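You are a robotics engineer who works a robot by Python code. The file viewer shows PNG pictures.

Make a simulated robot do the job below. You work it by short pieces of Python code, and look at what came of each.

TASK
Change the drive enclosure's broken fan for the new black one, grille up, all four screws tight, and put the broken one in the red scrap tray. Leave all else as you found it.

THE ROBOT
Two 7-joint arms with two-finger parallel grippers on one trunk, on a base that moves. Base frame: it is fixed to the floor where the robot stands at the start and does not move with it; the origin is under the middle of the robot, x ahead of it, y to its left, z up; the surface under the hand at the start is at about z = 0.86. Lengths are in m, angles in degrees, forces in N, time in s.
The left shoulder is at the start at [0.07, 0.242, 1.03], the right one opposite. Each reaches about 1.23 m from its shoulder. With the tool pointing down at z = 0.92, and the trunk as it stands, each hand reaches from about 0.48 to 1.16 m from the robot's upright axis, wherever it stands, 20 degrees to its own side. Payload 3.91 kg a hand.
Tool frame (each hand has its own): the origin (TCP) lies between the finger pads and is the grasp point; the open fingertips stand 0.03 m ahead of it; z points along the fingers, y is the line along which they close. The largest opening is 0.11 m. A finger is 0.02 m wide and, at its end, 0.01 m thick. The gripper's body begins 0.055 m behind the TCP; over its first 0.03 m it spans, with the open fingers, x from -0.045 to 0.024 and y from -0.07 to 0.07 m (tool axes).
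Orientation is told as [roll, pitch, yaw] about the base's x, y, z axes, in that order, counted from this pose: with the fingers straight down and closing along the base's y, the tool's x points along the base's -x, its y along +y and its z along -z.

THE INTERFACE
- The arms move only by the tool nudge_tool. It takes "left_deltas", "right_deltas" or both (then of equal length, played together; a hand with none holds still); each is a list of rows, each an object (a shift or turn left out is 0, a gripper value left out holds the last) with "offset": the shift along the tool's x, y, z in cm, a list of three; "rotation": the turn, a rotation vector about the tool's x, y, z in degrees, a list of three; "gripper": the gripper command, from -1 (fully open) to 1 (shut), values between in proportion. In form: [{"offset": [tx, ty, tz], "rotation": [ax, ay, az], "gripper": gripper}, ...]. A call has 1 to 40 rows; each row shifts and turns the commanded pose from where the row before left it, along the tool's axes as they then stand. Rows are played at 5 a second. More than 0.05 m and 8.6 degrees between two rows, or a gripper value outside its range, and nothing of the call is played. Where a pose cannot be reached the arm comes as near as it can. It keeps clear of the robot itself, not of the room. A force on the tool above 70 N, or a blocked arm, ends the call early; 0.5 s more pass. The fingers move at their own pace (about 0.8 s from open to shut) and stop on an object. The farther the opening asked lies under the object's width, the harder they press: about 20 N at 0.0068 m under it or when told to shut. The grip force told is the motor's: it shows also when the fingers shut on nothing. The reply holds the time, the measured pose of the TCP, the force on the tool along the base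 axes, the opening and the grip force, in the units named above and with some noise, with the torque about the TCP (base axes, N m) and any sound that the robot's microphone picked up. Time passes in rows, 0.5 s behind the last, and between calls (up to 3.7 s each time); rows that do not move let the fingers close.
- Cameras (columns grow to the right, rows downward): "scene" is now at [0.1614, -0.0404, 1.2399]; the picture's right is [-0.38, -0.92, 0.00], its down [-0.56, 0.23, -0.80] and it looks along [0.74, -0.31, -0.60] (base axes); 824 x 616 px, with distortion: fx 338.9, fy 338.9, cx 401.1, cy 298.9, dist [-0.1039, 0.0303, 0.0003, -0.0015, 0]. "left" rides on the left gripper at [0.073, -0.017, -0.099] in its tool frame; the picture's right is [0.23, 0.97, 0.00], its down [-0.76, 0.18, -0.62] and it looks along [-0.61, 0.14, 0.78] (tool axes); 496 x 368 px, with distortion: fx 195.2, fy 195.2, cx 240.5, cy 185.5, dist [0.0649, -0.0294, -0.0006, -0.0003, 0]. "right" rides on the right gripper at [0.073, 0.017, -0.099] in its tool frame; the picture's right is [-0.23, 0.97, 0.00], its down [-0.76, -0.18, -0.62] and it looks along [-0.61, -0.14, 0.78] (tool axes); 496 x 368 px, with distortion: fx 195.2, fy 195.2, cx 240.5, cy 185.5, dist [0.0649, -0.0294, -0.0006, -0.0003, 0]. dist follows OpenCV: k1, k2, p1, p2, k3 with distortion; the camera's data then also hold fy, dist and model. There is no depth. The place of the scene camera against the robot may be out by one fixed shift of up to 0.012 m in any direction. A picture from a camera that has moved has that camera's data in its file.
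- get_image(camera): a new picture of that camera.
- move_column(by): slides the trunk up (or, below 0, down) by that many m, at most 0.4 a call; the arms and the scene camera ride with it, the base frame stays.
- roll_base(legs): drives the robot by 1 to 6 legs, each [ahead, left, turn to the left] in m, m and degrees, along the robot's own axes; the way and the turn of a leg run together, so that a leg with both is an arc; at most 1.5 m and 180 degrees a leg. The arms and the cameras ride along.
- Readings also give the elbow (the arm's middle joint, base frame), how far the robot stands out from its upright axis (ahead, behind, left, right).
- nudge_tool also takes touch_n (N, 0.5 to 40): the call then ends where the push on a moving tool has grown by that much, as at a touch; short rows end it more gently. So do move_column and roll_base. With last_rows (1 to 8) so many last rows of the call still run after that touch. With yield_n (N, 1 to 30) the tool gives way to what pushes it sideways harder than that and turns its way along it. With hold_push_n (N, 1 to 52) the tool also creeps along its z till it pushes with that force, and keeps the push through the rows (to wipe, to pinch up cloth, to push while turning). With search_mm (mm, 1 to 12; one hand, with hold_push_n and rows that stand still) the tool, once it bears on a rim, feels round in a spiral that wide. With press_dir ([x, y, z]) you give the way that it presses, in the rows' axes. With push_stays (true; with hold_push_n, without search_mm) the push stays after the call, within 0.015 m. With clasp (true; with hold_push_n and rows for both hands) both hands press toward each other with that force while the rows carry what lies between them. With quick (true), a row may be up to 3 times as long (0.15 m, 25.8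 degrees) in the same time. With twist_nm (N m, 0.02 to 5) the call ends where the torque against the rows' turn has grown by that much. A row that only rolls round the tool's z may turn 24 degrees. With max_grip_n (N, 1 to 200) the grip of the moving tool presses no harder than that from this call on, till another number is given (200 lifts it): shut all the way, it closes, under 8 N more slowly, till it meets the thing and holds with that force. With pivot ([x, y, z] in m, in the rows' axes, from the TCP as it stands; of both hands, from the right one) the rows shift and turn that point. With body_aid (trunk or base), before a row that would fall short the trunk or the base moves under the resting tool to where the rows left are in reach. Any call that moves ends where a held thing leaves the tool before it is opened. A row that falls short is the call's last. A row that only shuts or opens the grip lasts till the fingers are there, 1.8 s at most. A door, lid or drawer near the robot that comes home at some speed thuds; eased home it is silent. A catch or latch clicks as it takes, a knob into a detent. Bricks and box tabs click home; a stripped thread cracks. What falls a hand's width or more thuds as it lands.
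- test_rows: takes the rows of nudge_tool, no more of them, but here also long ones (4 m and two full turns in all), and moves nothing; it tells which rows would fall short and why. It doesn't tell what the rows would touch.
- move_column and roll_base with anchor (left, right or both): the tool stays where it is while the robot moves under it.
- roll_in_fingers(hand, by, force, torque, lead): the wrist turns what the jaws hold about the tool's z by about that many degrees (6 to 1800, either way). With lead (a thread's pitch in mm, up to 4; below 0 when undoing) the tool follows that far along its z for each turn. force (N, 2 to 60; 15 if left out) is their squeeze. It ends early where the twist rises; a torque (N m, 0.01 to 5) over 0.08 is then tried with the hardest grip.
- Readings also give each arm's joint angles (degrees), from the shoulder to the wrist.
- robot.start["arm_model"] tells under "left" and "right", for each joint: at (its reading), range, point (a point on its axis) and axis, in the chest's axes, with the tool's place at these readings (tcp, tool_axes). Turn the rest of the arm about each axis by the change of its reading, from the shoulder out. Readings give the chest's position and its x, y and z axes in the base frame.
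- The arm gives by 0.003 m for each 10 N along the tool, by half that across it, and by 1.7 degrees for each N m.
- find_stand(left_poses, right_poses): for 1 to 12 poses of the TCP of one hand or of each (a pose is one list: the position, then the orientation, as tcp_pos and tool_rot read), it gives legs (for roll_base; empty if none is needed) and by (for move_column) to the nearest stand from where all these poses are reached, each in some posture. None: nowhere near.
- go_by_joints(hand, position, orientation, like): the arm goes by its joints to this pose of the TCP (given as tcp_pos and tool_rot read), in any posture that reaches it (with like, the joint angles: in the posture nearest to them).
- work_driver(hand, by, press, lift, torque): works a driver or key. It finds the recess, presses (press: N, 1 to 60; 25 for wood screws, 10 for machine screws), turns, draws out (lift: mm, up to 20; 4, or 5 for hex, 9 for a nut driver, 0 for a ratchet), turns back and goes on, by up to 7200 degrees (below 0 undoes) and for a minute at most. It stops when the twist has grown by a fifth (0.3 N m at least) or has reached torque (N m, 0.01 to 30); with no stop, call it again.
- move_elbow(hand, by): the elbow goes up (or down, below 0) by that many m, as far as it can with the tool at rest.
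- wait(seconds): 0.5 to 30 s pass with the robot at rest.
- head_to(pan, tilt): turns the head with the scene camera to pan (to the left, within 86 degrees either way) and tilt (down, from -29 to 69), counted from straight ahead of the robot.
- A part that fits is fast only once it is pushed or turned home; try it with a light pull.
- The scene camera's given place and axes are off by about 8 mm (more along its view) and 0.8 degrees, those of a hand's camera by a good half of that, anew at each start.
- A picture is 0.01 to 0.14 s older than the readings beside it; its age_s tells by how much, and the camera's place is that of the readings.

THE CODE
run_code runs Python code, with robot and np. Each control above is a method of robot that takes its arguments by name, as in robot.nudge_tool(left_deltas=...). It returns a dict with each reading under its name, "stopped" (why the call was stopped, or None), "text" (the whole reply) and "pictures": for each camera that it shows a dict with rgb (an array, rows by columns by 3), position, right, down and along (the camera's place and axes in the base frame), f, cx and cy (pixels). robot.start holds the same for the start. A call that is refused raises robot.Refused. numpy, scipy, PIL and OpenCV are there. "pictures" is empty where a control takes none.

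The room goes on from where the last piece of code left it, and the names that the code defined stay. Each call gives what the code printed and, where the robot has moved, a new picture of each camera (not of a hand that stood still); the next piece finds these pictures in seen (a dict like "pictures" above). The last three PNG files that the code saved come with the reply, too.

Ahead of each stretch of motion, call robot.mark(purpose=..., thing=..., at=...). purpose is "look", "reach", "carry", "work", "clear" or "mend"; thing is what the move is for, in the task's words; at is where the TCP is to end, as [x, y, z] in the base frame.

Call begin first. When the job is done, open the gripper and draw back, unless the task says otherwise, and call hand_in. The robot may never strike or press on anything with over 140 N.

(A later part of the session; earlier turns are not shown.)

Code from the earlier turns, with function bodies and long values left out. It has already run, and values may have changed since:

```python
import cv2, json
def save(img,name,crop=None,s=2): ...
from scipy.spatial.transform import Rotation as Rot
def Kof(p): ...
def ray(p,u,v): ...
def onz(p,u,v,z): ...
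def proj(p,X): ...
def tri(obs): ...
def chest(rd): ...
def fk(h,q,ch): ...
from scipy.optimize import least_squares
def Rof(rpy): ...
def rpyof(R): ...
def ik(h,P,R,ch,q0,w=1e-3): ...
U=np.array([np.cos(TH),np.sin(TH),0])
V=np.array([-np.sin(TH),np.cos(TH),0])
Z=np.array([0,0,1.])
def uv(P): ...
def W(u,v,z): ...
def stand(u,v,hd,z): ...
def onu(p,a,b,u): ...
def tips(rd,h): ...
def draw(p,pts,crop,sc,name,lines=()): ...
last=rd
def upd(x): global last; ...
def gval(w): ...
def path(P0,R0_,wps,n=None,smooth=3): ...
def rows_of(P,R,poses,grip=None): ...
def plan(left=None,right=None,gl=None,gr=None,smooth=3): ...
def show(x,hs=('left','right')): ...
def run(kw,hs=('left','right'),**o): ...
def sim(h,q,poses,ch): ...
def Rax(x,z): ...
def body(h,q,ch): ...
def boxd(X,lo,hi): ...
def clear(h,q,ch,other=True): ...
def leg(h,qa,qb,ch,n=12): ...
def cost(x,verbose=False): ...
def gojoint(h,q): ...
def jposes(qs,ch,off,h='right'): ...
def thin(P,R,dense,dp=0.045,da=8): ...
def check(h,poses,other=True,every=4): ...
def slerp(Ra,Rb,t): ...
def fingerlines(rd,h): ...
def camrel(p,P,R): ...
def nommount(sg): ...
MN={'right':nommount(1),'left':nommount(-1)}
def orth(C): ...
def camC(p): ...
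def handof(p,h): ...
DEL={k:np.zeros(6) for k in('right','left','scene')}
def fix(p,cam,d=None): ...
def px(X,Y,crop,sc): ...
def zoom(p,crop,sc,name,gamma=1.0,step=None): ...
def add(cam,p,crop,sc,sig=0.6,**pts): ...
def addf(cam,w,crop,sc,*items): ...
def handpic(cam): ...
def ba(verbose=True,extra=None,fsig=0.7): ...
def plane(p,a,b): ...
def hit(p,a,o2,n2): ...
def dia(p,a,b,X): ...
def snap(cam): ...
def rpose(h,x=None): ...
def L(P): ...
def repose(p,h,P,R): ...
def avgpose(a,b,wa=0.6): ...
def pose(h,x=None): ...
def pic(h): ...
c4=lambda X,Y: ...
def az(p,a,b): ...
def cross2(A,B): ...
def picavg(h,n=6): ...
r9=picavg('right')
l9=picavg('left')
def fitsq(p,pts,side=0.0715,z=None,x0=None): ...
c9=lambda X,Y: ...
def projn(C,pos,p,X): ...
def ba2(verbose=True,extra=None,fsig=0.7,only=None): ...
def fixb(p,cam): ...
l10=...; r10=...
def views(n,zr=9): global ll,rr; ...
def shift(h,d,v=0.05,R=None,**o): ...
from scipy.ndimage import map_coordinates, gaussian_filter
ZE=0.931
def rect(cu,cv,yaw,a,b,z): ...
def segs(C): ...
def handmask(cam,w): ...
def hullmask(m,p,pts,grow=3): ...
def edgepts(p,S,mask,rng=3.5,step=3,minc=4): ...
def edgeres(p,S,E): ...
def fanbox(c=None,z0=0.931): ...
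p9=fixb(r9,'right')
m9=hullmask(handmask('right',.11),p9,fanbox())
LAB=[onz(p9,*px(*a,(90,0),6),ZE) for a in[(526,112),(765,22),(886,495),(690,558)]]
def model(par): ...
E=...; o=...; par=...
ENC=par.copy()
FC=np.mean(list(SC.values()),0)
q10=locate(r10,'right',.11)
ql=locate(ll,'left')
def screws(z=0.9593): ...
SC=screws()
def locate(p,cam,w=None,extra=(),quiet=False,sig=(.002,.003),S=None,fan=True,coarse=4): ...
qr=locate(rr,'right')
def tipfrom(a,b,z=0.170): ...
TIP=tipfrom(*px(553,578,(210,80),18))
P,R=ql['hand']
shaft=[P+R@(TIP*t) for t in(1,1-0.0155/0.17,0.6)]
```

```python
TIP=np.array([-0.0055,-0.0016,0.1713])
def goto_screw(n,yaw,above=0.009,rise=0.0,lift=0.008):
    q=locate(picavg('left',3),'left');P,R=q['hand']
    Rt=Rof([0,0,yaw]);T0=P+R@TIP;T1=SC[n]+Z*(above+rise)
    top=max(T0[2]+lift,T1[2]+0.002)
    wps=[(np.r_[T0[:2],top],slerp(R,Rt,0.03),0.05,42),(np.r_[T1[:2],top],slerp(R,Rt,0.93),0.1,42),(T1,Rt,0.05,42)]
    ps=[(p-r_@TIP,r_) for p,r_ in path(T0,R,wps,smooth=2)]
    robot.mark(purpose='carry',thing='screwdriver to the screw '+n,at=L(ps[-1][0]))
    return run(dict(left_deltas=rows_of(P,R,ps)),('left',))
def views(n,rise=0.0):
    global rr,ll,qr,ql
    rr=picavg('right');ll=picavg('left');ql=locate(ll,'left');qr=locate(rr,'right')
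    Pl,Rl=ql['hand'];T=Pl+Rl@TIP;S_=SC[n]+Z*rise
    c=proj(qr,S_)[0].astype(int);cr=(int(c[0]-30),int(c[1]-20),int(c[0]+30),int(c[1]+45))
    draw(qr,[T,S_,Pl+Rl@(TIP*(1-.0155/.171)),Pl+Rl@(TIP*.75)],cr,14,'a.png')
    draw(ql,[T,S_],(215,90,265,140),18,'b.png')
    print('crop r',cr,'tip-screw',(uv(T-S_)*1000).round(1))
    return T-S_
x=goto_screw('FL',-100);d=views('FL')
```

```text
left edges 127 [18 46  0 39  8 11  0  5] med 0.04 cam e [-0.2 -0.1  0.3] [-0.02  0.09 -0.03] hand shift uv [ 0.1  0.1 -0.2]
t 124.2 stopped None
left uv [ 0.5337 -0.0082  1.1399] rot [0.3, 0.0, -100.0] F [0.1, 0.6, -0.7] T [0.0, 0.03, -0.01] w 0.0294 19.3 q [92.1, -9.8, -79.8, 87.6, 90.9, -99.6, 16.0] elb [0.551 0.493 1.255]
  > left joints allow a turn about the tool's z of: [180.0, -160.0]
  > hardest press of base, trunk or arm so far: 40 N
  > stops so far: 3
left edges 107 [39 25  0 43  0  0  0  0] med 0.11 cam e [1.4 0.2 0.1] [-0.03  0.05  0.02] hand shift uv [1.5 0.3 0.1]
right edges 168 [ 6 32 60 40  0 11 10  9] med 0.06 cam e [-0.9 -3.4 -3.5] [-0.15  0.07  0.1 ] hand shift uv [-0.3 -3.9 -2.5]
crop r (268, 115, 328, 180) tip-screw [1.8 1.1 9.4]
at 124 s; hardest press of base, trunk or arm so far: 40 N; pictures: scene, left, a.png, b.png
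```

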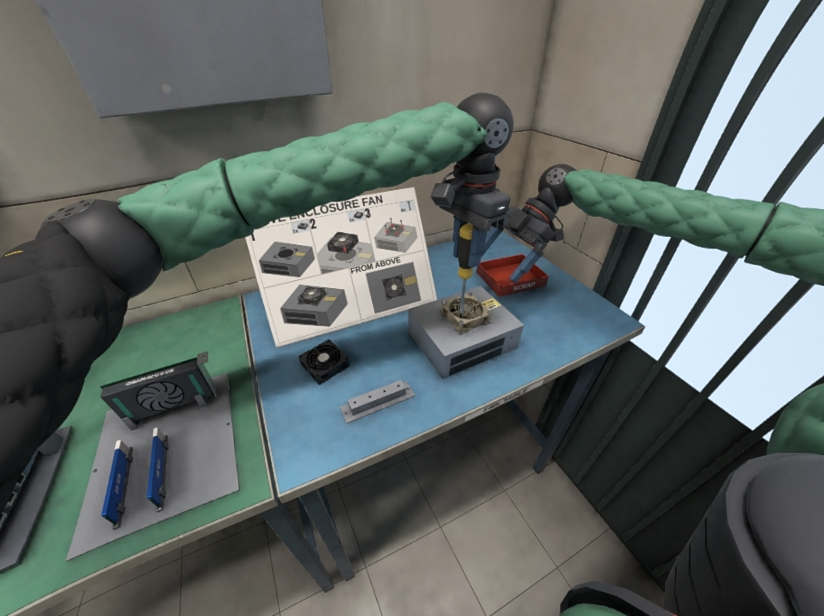

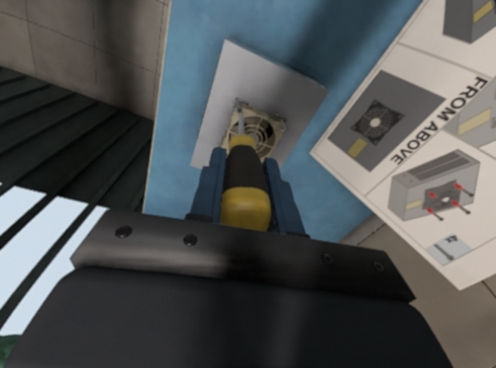

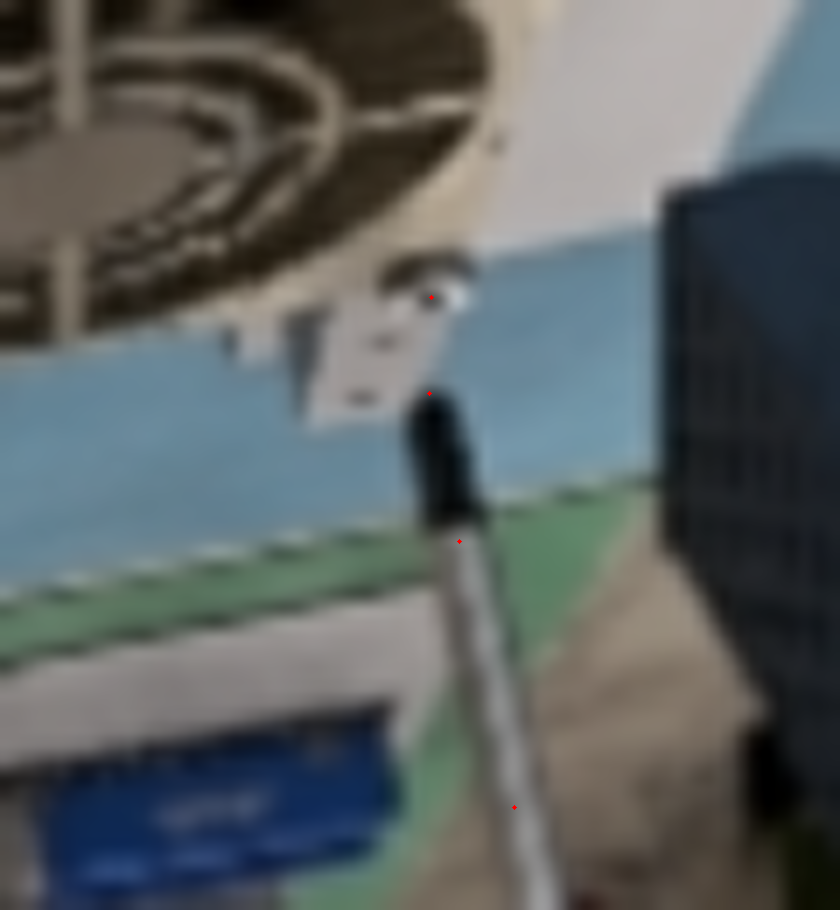

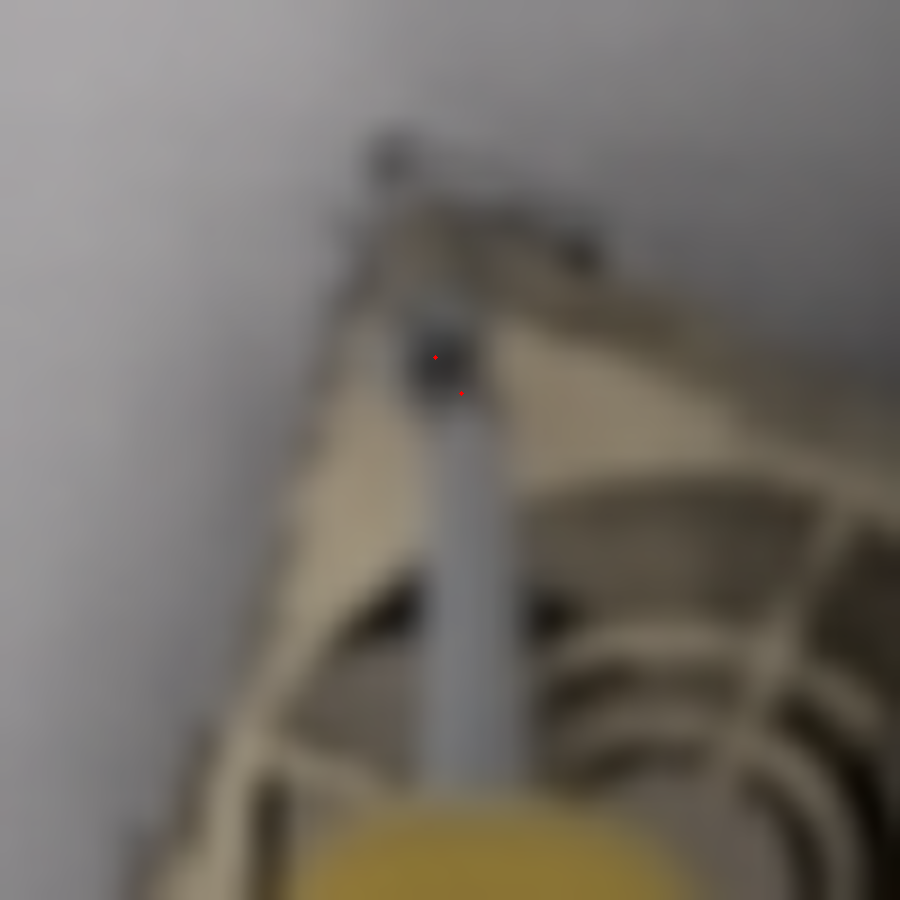

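```python
def loosen(n,d,by=-400,**o):
    dd=-d+Z*0.005
    robot.mark(purpose='work',thing='screw '+n+(' (undo)' if by<0 else ' (tighten)'),at=L(rpose('left')[0]+dd))
    P,R=rpose('left')
    x=run(dict(left_deltas=rows_of(P,R,[(P+dd*.5,R),(P+dd,R)])),('left',))
    x=upd(robot.work_driver(hand='left',by=by,press=10,lift=4,**o));show(x,('left',))
    return x
x=loosen('FL',d);d=views('FL',0.0008)
```

```text
t 125.0 stopped None
left uv [ 0.5318 -0.0115  1.1352] rot [0.3, 0.0, -99.9] F [0.1, 0.2, -1.3] T [0.04, 0.0, -0.02] w 0.0294 18.6 q [91.9, -9.9, -80.1, 87.7, 90.7, -99.4, 16.3] elb [0.553 0.491 1.251]
  > left joints allow a turn about the tool's z of: [180.0, -160.0]
  > hardest press of base, trunk or arm so far: 40 N
  > stops so far: 3
t 165.6 stopped None
left uv [ 0.5336 -0.0149  1.1318] rot [-0.1, 1.5, -5.4] F [-1.4, 1.2, 0.0] T [-0.01, 0.0, 0.0] w 0.0294 18.8 q [88.5, -10.7, -77.3, 86.8, 88.7, -101.9, 110.3] elb [0.551 0.485 1.221]
  > hardest press of base, trunk or arm so far: 40 N
  > stops so far: 3
  > turned: -399.0
left edges 146 [10 21 35 55  2  6  7 10] med 0.1 cam e [ 0.7 -0.4  1. ] [0.04 0.09 0.06] hand shift uv [-0.1  0.9 -1.1]
right edges 167 [ 5 32 60 40  0 11 10  9] med 0.04 cam e [-0.9 -3.2 -3.5] [-0.16  0.05  0.07] hand shift uv [-0.2 -3.9 -2.3]
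crop r (268, 115, 328, 180) tip-screw [ 0.8  0.1 -1.8]
at 166 s; hardest press of base, trunk or arm so far: 40 N; pictures: scene, left, a.png, b.png
```

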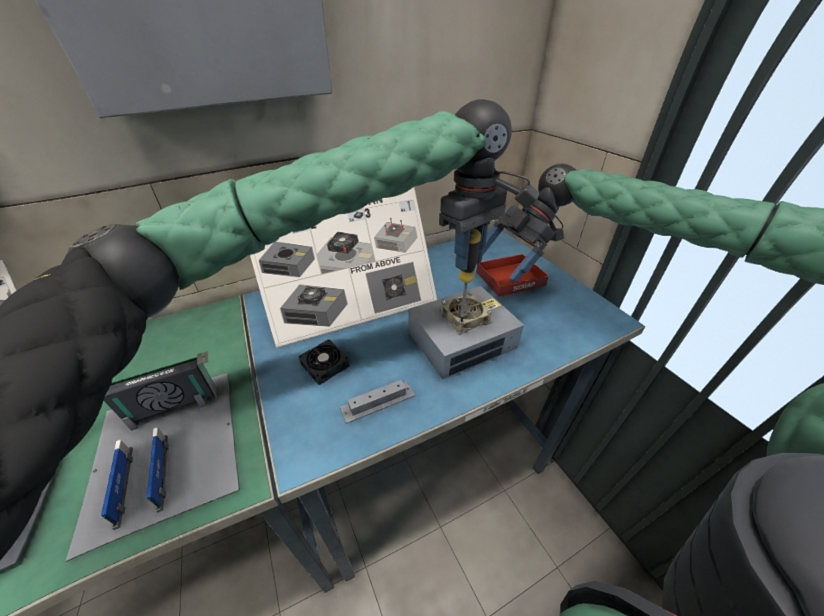

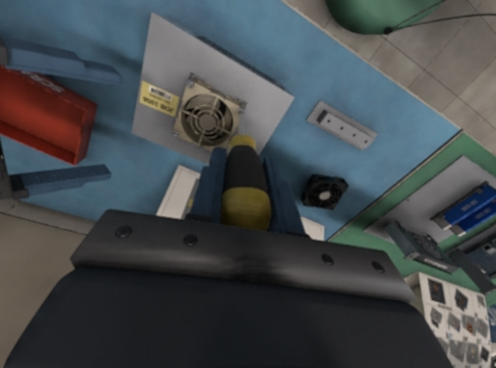

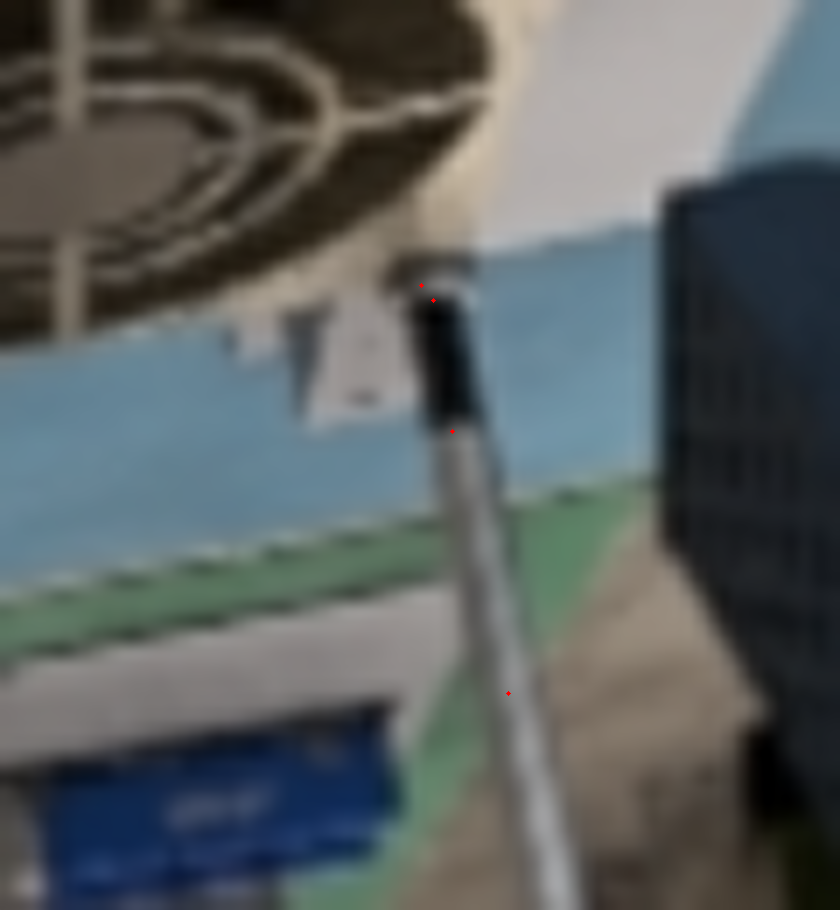

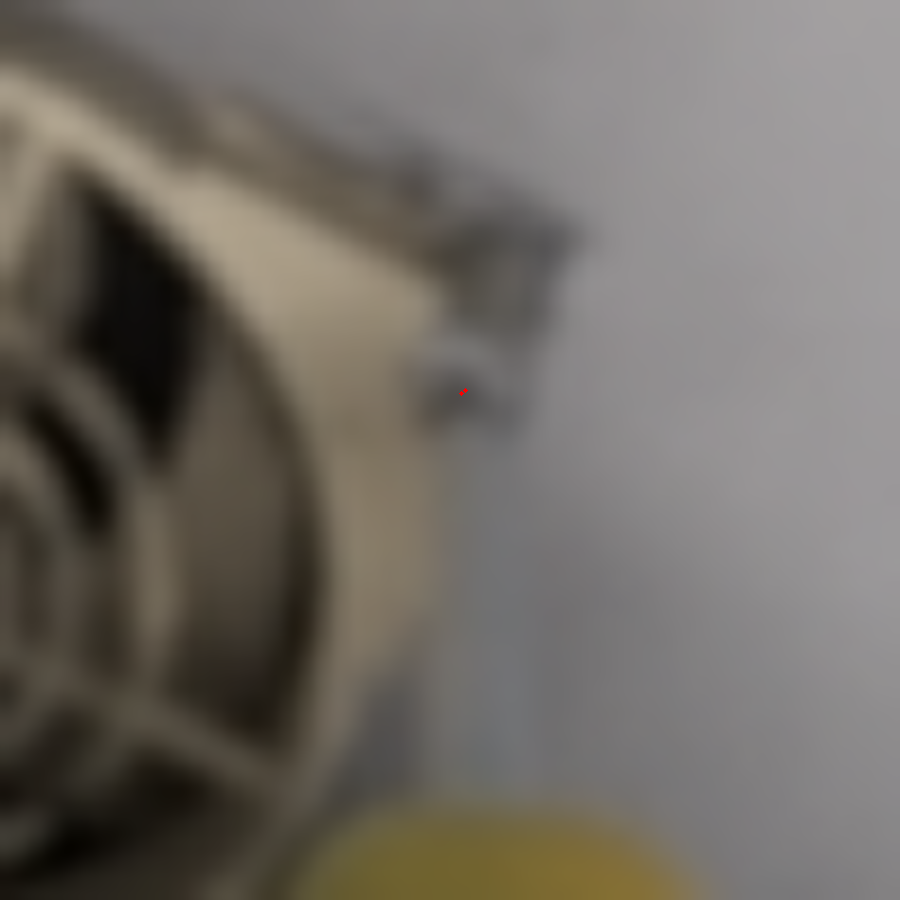

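```python
x=goto_screw('FR',-100,lift=0.011);d=views('FR')
```

```text
left edges 146 [10 21 35 55  2  6  7 10] med 0.1 cam e [ 0.7 -0.4  1. ] [0.03 0.09 0.06] hand shift uv [-0.2  0.9 -1.1]
t 169.6 stopped None
left uv [ 0.5315 -0.0822  1.1383] rot [0.7, 0.0, -100.2] F [0.2, 0.1, -0.9] T [0.0, -0.01, -0.02] w 0.0294 18.9 q [94.7, -17.4, -81.8, 77.5, 91.8, -97.4, 13.4] elb [0.527 0.423 1.269]
  > left joints allow a turn about the tool's z of: [180.0, -160.0]
  > hardest press of base, trunk or arm so far: 40 N
  > stops so far: 3
left edges 123 [15 51  7 50  0  0  0  0] med 0.06 cam e [-0.1 -0.1 -0.6] [-0.03  0.37  0.05] hand shift uv [0.5 0.7 0.5]
right edges 169 [ 6 32 60 40  0 11 11  9] med 0.06 cam e [-1.1 -3.4 -3.3] [-0.17  0.1   0.11] hand shift uv [-0.1 -3.9 -2.5]
crop r (277, 88, 337, 153) tip-screw [ 1.3 -0.3  8.3]
at 170 s; hardest press of base, trunk or arm so far: 40 N; pictures: scene, left, a.png, b.png
```

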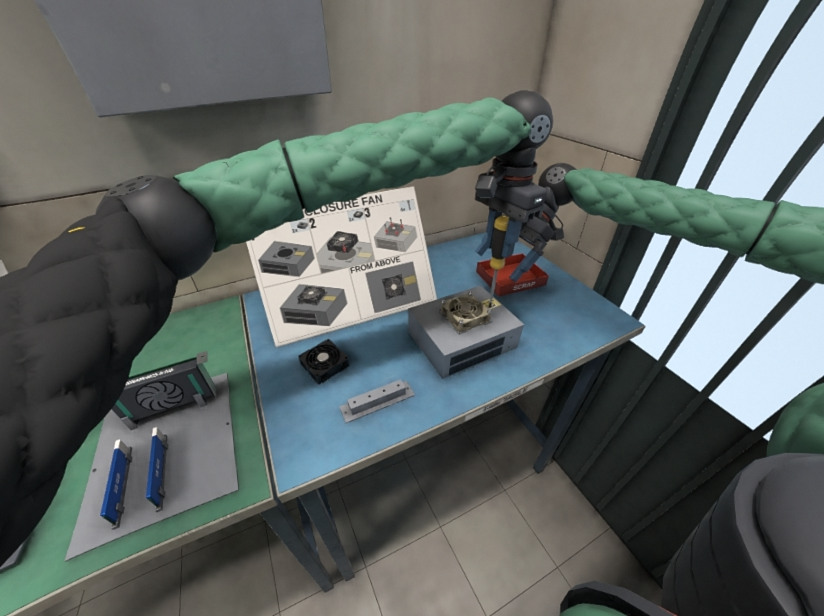

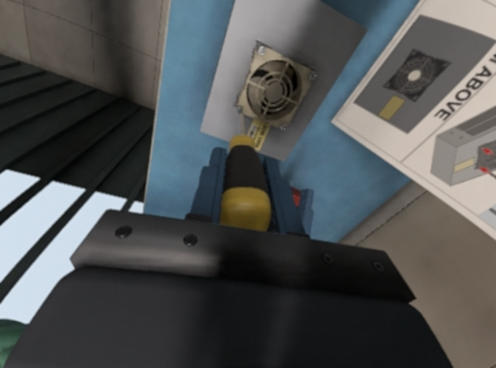

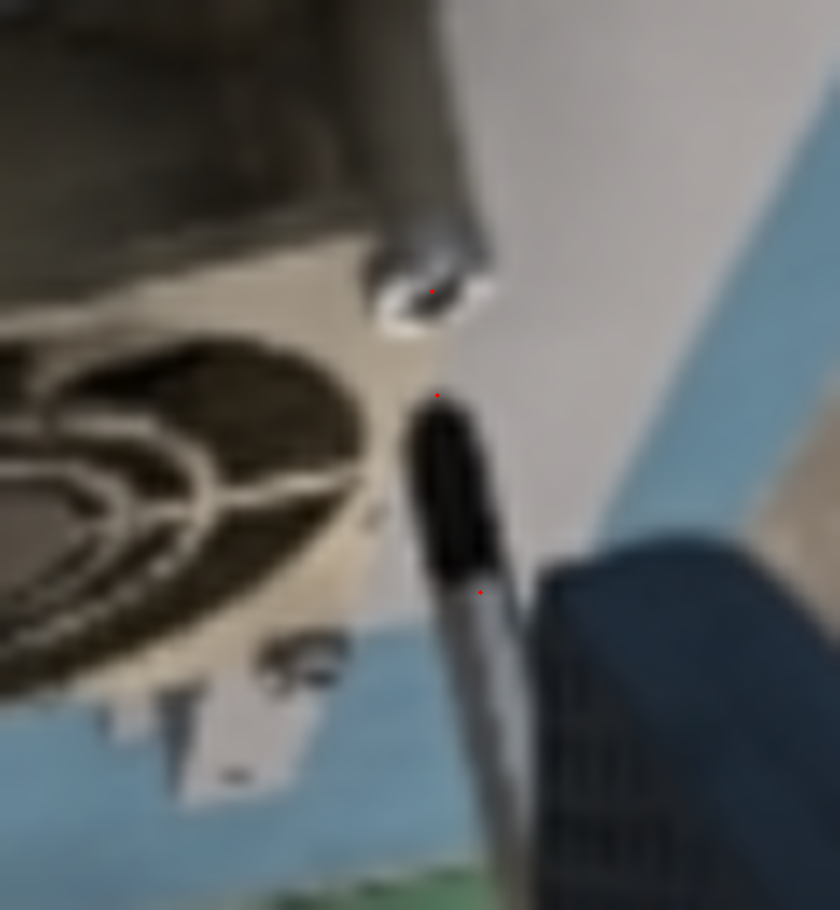

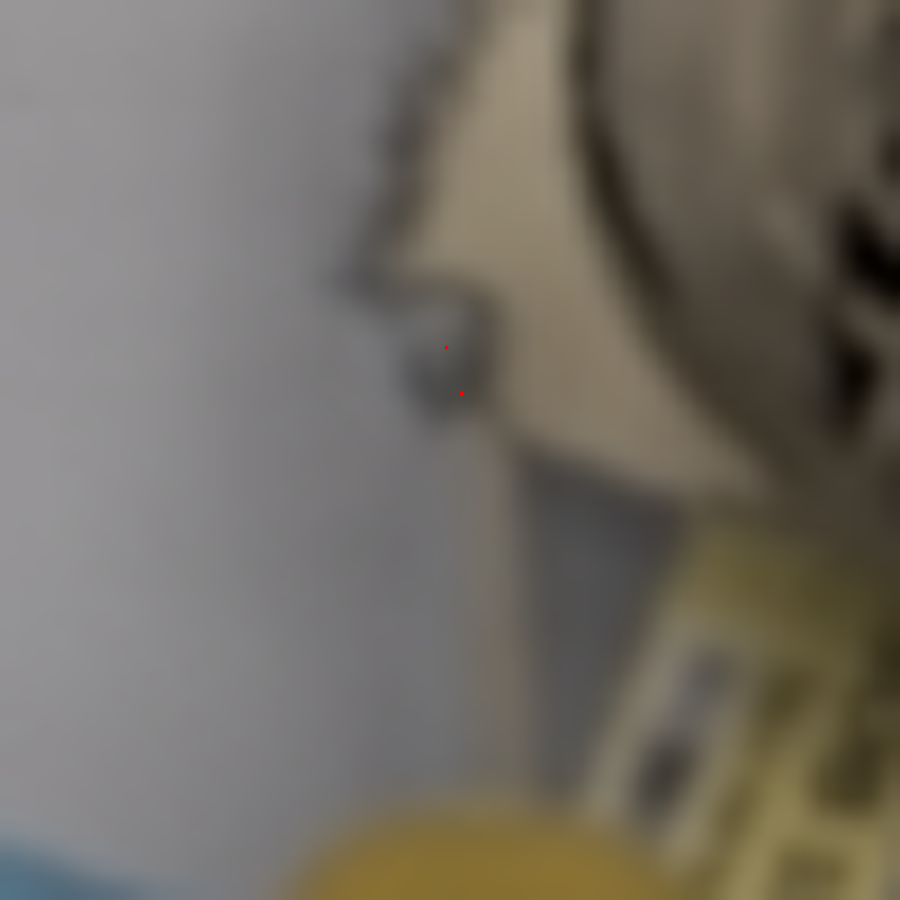

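```python
x=loosen('FR',d+W(0.0003,0,0),by=-430)
if not x['stopped']:
    d=views('FR',0.0008)
    x=goto_screw('BR',-100,lift=0.011);d=views('BR')
```

```text
t 170.4 stopped None
left uv [ 0.531  -0.0818  1.1367] rot [0.7, 0.0, -100.2] F [-0.1, 0.1, -1.3] T [0.04, 0.02, 0.02] w 0.0294 18.3 q [94.5, -17.4, -81.9, 77.7, 91.7, -97.3, 13.6] elb [0.531 0.425 1.268]
  > left joints allow a turn about the tool's z of: [180.0, -160.0]
  > hardest press of base, trunk or arm so far: 40 N
  > stops so far: 3
t 211.6 stopped None
left uv [ 0.533  -0.0848  1.1297] rot [0.2, 1.5, -155.3] F [-1.2, -0.2, -1.4] T [0.07, 0.03, -0.01] w 0.0294 18.9 q [91.3, -18.4, -79.7, 76.9, 87.3, -100.6, -41.9] elb [0.53  0.419 1.245]
  > hardest press of base, trunk or arm so far: 40 N
  > stops so far: 3
  > turned: -429.0
left edges 121 [ 9 35 21 41  0  8  5  2] med 0.06 cam e [ 2.  -0.8 -0.9] [ 0.01  0.06 -0.03] hand shift uv [ 2.5 -0.2  0.3]
right edges 167 [ 5 32 60 40  0 11 11  8] med 0.05 cam e [-0.9 -3.3 -3.5] [-0.16  0.06  0.07] hand shift uv [-0.2 -3.9 -2.4]
crop r (277, 88, 337, 153) tip-screw [ 0.6  1.  -0.9]
left edges 117 [ 9 31 21 41  0  8  5  2] med 0.06 cam e [ 2.  -0.8 -1. ] [ 0.01  0.06 -0.03] hand shift uv [ 2.5 -0.2  0.3]
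t 213.9 stopped None
left uv [ 0.6029 -0.081   1.1404] rot [0.2, -0.3, -100.3] F [0.8, 0.2, 0.1] T [-0.03, -0.03, 0.0] w 0.0294 19.3 q [95.0, -17.6, -82.4, 69.0, 91.5, -96.7, 5.0] elb [0.529 0.424 1.275]
  > left joints allow a turn about the tool's z of: [170.0, -170.0]
  > hardest press of base, trunk or arm so far: 40 N
  > stops so far: 3
left edges 109 [ 0 31 23 41  0  0  6  8] med 0.07 cam e [ 1.6 -0.6 -0.5] [ 0.05  0.09 -0.01] hand shift uv [ 1.3  1.5 -0. ]
right edges 165 [ 5 32 60 40  0 11  7 10] med 0.05 cam e [-1.5 -3.8 -1.9] [-0.24  0.04  0.07] hand shift uv [ 0.5 -2.5 -3.1]
crop r (211, 103, 271, 168) tip-screw [0.3 0.9 9.5]
at 214 s; hardest press of base, trunk or arm so far: 40 N; pictures: scene, left, a.png, b.png
```

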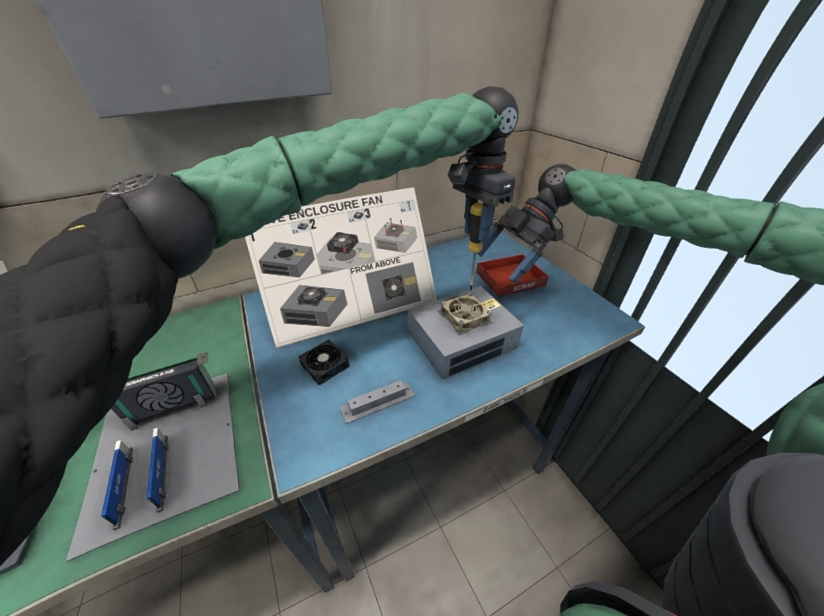

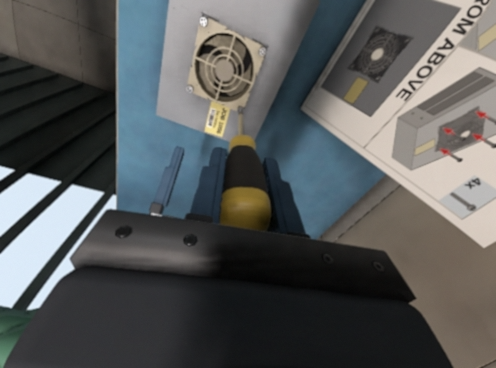

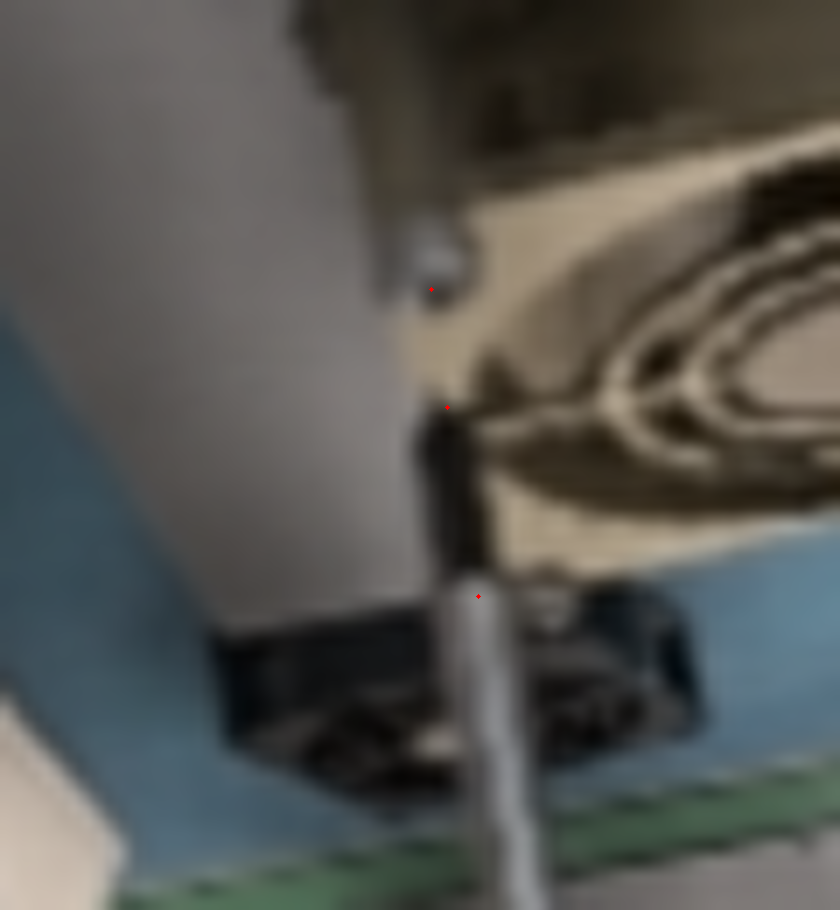

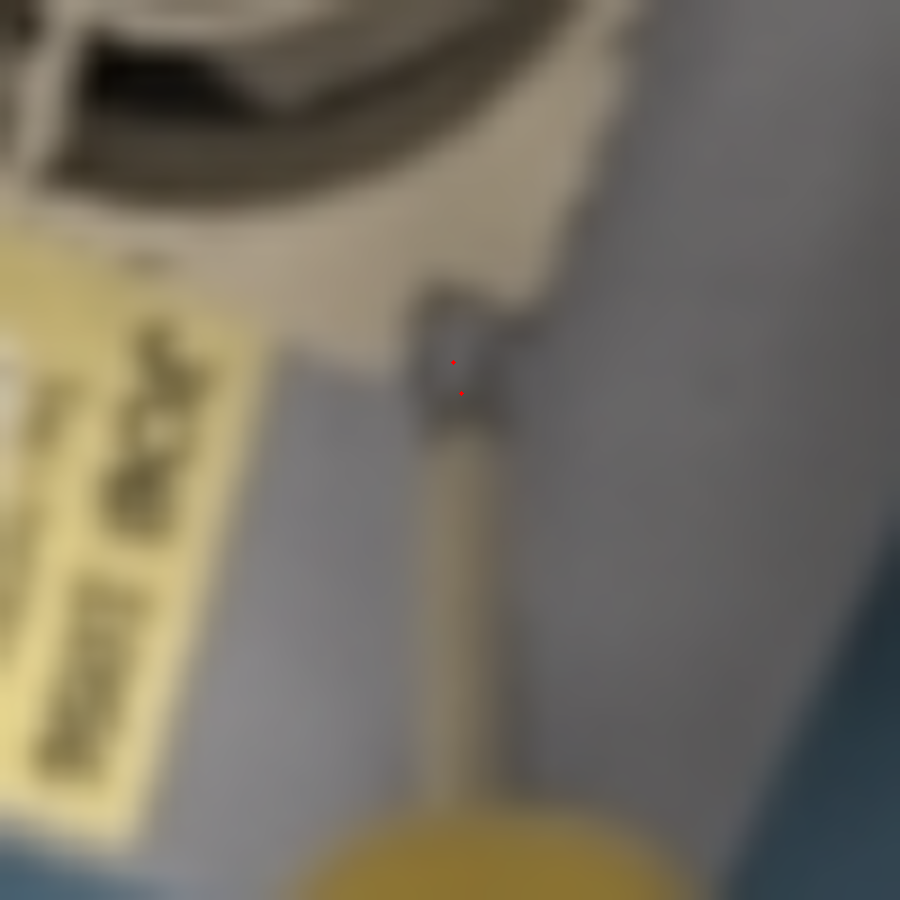

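```python
x=loosen('BR',d+W(0.0007,-0.0003,0),by=-400);d=views('BR',0.0008)
draw(qr,[],(215,90,325,165),13,'c.png')
```

```text
t 214.5 stopped None
left uv [ 0.6012 -0.0801  1.1365] rot [0.3, -0.2, -100.4] F [-0.8, -0.4, -1.8] T [-0.01, -0.01, -0.02] w 0.0294 19.1 q [94.7, -17.5, -82.6, 69.4, 91.3, -96.5, 5.2] elb [0.529 0.425 1.274]
  > left joints allow a turn about the tool's z of: [170.0, -170.0]
  > hardest press of base, trunk or arm so far: 40 N
  > stops so far: 3
t 264.4 stopped None
left uv [ 0.6042 -0.0864  1.1319] rot [0.1, 1.8, -79.5] F [-0.8, 0.0, -0.7] T [0.02, -0.01, 0.01] w 0.0289 19.7 q [88.8, -20.0, -75.6, 66.5, 83.3, -104.2, 24.5] elb [0.522 0.401 1.22 ]
  > hardest press of base, trunk or arm so far: 40 N
  > stops so far: 3
  > turned: -398.0
left edges 126 [18 26 31 31  0  5  6  9] med 0.09 cam e [ 1.5 -0.1  0.1] [0.02 0.04 0.03] hand shift uv [ 1.1  1.1 -0.2]
right edges 166 [ 5 33 60 40  0 11  8  9] med 0.06 cam e [-1.7 -3.6 -1.7] [-0.15  0.08  0.07] hand shift uv [ 0.7 -2.4 -3.1]
crop r (211, 103, 271, 168) tip-screw [-0.   1.  -0.3]
at 264 s; hardest press of base, trunk or arm so far: 40 N; pictures: scene, left, a.png, b.png, c.png
```

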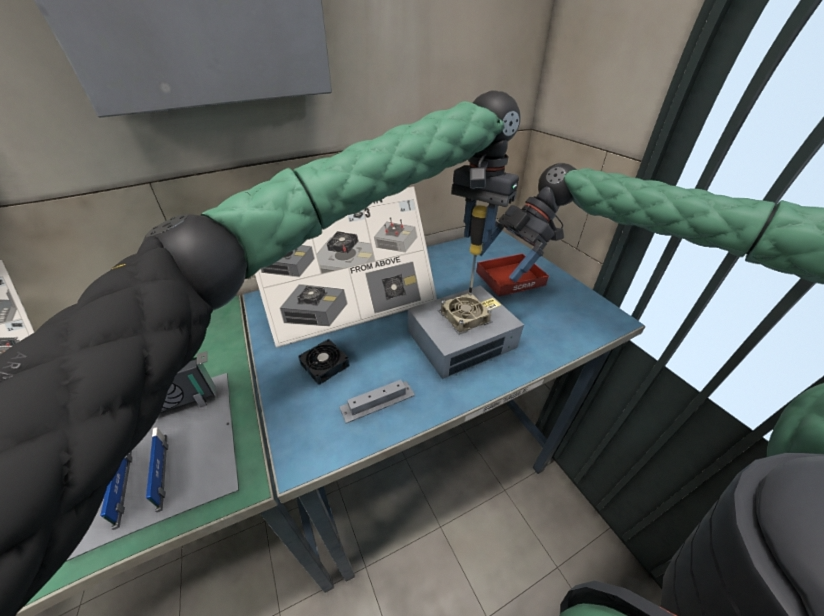

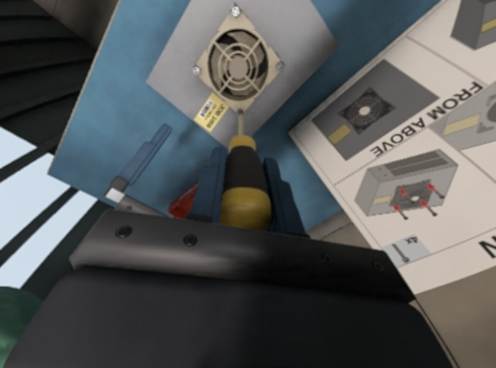

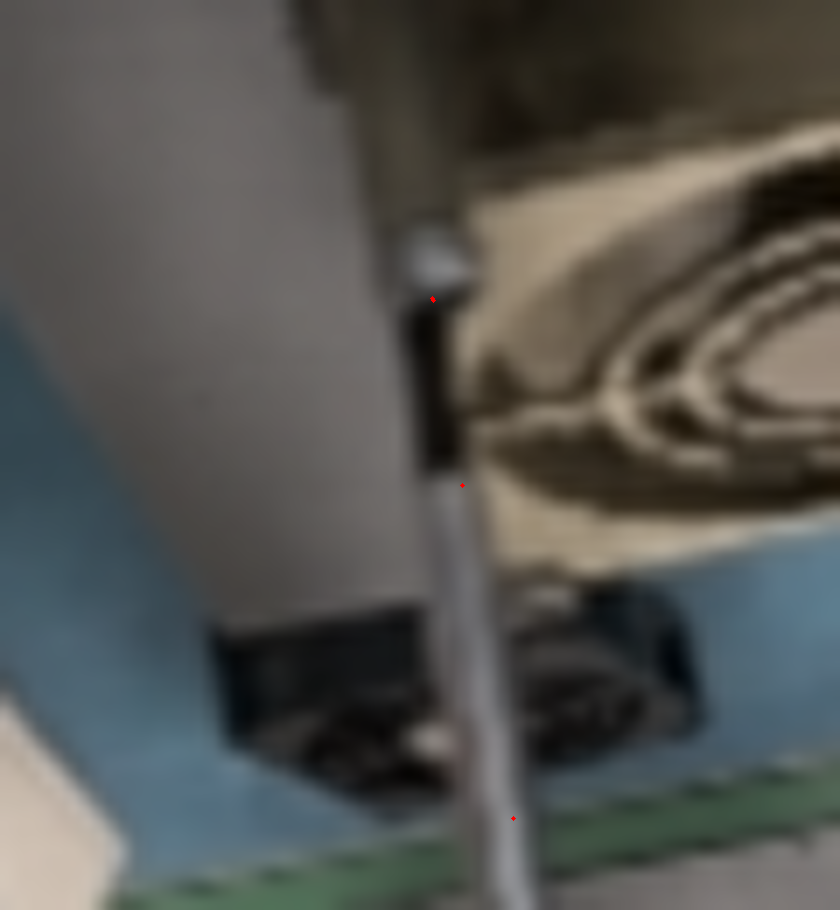

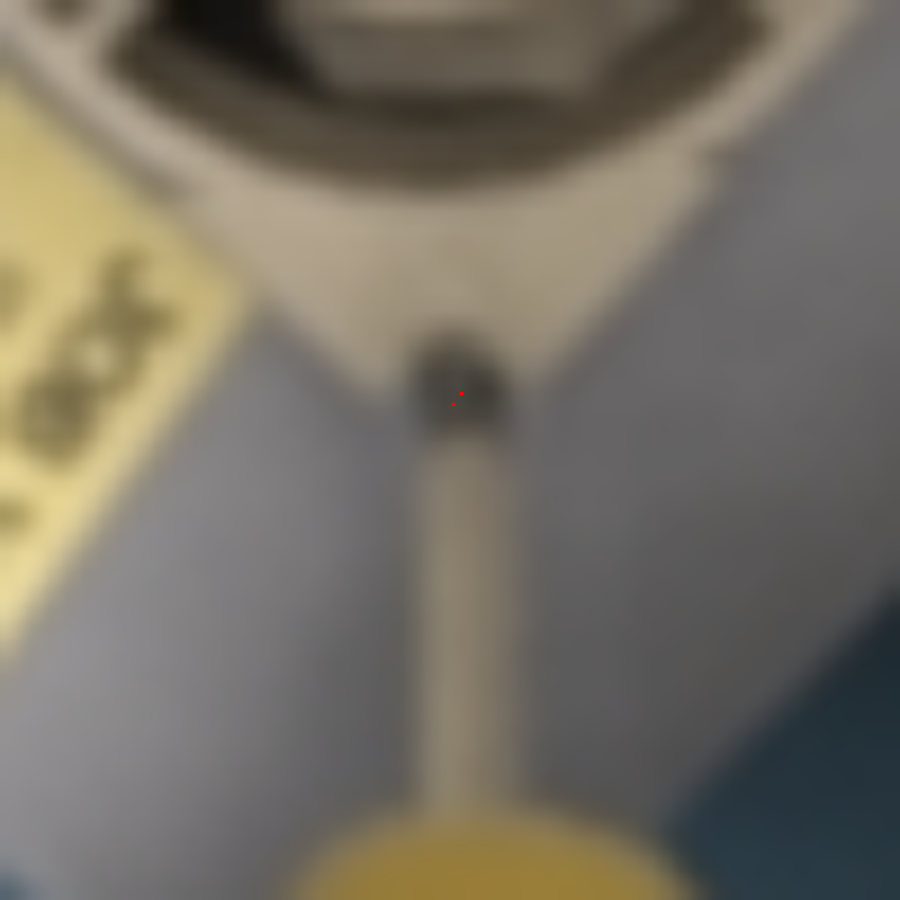

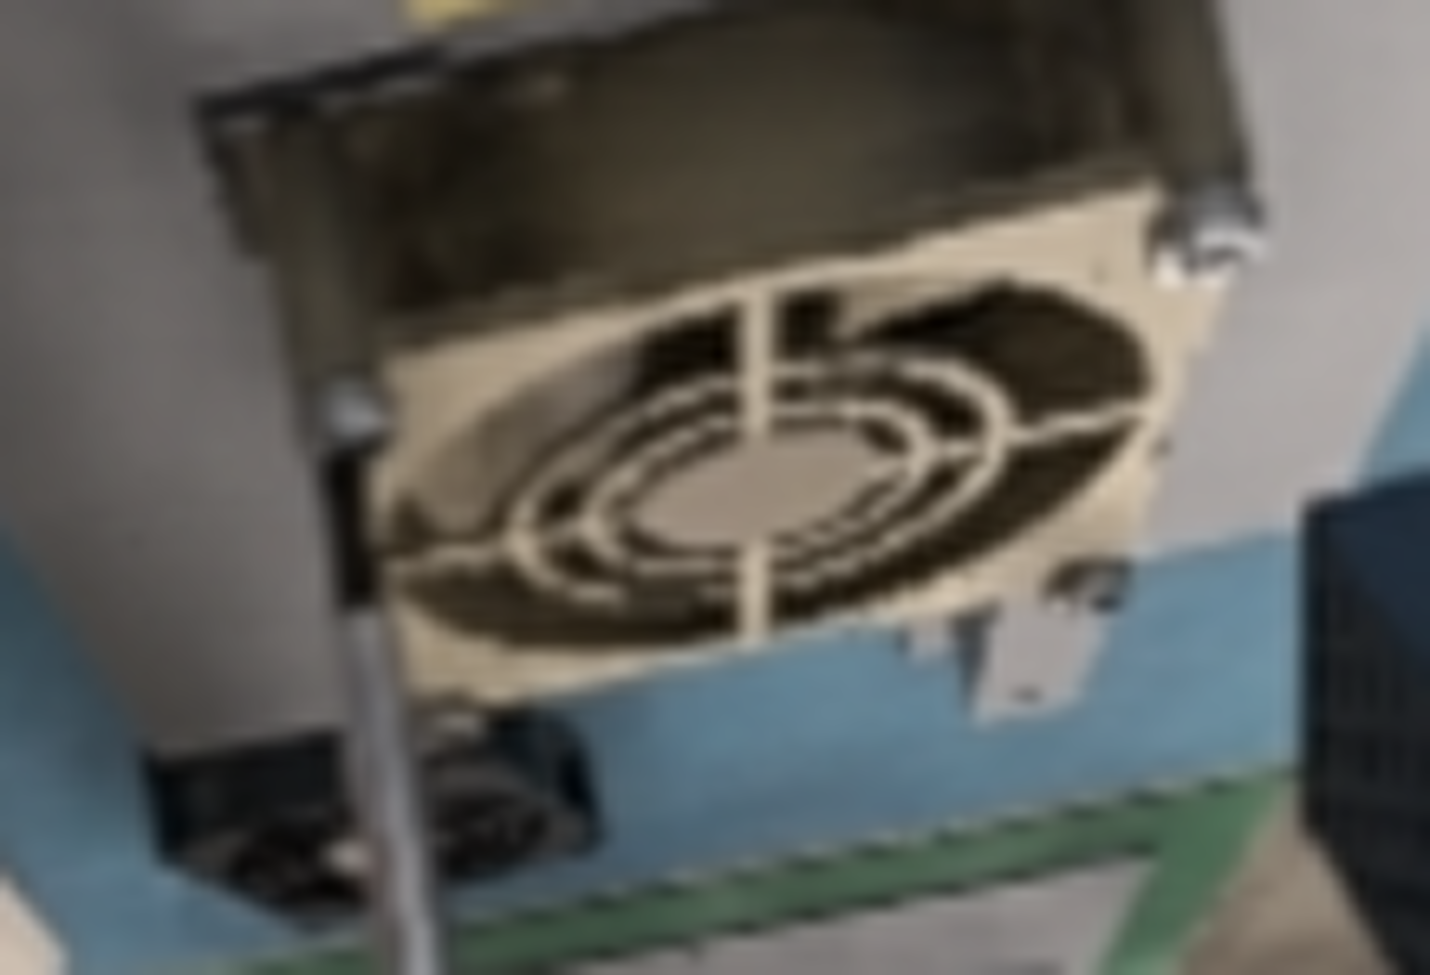

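```python
ZF=0.956
Pl,Rl=pose('left');Pr,Rr=pose('right')
PARK=W(0.48,0.46,1.18)
wl=[(Pl+Z*0.03,Rl,0.08),(W(0.57,0.1,1.18),Rof([0,0,-75]),0.22),(PARK,Rof([0,0,-65]),0.22)]
Rf=Rof([0,0,25])
Ph=np.r_[SC['BR'][:2],ZF+0.03+0.016]
pl=path(Pl,Rl,wl)
pr=path(Pr,Rr,[(Ph+Z*0.02,slerp(Rr,Rf,0.9),0.15),(Ph,Rf,0.06)])
pr=[(Pr,Rr)]*5+pr;n=max(len(pl),len(pr));pl+=[pl[-1]]*(n-len(pl));pr+=[pr[-1]]*(n-len(pr))
check('right',pr,other=False);check('left',pl,other=False)
print([round(float(np.linalg.norm((a[0]-b[0])[:2])),2) for a,b in zip(pl,pr)])
kw=dict(left_deltas=rows_of(Pl,Rl,pl),right_deltas=rows_of(Pr,Rr,pr,{9:gval(0.018)}))
t=robot.test_rows(**kw)['text'];print(t,n)
def rview(target,name='a.png',half=45,sc=12,fan=True,**o):
    global rr,qr
    rr=picavg('right');qr=locate(rr,'right',fan=fan,**o);P,R=qr['hand'];F=P+R@np.array([0,0,.03])
    c=proj(qr,F)[0].astype(int);cr=(int(c[0]-half),int(c[1]-half-10),int(c[0]+half),int(c[1]+half-10))
    draw(qr,[F]+list(np.atleast_2d(target)),cr,sc,name)
    T=np.atleast_2d(target)[0]
    print('crop',cr,'fingertips-target uv',(uv(F-T)*1000).round(1),'target in hand',(R.T@(T-P)*1000).round(1),'rpy',rpyof(R).round(2))
    return F-T
if t.startswith('every'):
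    robot.mark(purpose='reach',thing='back right screw',at=L(Ph))
    x=run(kw);d=rview(SC['BR']+Z*0.0008)
```

```text
clear [0.07  0.301 0.284 0.076 0.005 0.085] maxerr 0.0
    [ 82.  85. -84. 103. 129. -76. -78.] [ 0.11 -0.41  1.21]
    [ 82.  85. -84. 103. 129. -76. -78.] [ 0.11 -0.41  1.21]
    [ 84.  84. -85. 110. 113. -74. -52.] [ 0.12 -0.41  1.21]
    [ 86.  79. -86. 116.  95. -83. -17.] [ 0.16 -0.4   1.21]
    [ 86.  75. -88. 117.  88. -89.  -2.] [ 0.2  -0.39  1.21]
    [ 86.  75. -88. 117.  88. -89.  -2.] [ 0.2  -0.39  1.21]
clear [0.369 0.298 0.174 0.105 0.141 0.221] maxerr 0.0
    [  89.  -20.  -75.   66.   84. -105.   24.] [0.52 0.39 1.23]
    [  89.  -11.  -72.   81.   86. -108.   32.] [0.55 0.48 1.23]
    [  86.    6.  -69.  104.   91. -111.   43.] [0.57 0.63 1.2 ]
    [  83.   23.  -64.  122.   97. -113.   49.] [0.53 0.79 1.18]
    [  80.   38.  -59.  132.  102. -114.   48.] [0.47 0.91 1.17]
    [  80.   38.  -59.  132.  102. -114.   48.] [0.47 0.91 1.17]
[0.08, 0.08, 0.09, 0.12, 0.17, 0.21, 0.24, 0.28, 0.31, 0.34, 0.38, 0.41, 0.44, 0.48, 0.52, 0.55, 0.56]
every row is in reach 17
t 268.4 stopped None
left uv [0.4812 0.4601 1.1802] rot [0.1, 0.0, -65.1] F [0.9, -0.5, -0.6] T [0.03, -0.01, 0.01] w 0.0289 19.3 q [94.9, 41.5, -74.9, 131.8, 104.5, -101.0, 45.3] elb [0.453 0.953 1.271]
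right uv [ 0.6048 -0.0876  1.0008] rot [0.1, 0.1, 25.4] F [-0.5, 0.3, -0.1] T [-0.04, -0.01, 0.0] w 0.0181 0.2 q [86.9, 76.0, -89.4, 116.6, 88.0, -87.9, -3.0] elb [ 0.192 -0.381  1.216]
  > left joints allow a turn about the tool's z of: [220.0, -130.0]
  > right joints allow a turn about the tool's z of: [170.0, -170.0]
  > hardest press of base, trunk or arm so far: 40 N
  > stops so far: 3
right edges 201 [47 15 36 32 12 21 14 24] med 0.08 cam e [ 0.4 -0.9 -0.2] [-0.08 -0.05  0.07] hand shift uv [-0.7 -0.1 -0.3]
crop (195, 101, 285, 191) fingertips-target uv [ 0.2 -0.3 10.2] target in hand [-0.1  0.3 40.2] rpy [ 0.09 -0.03 25.28]
at 268 s; hardest press of base, trunk or arm so far: 40 N; pictures: scene, right, left, a.png
```

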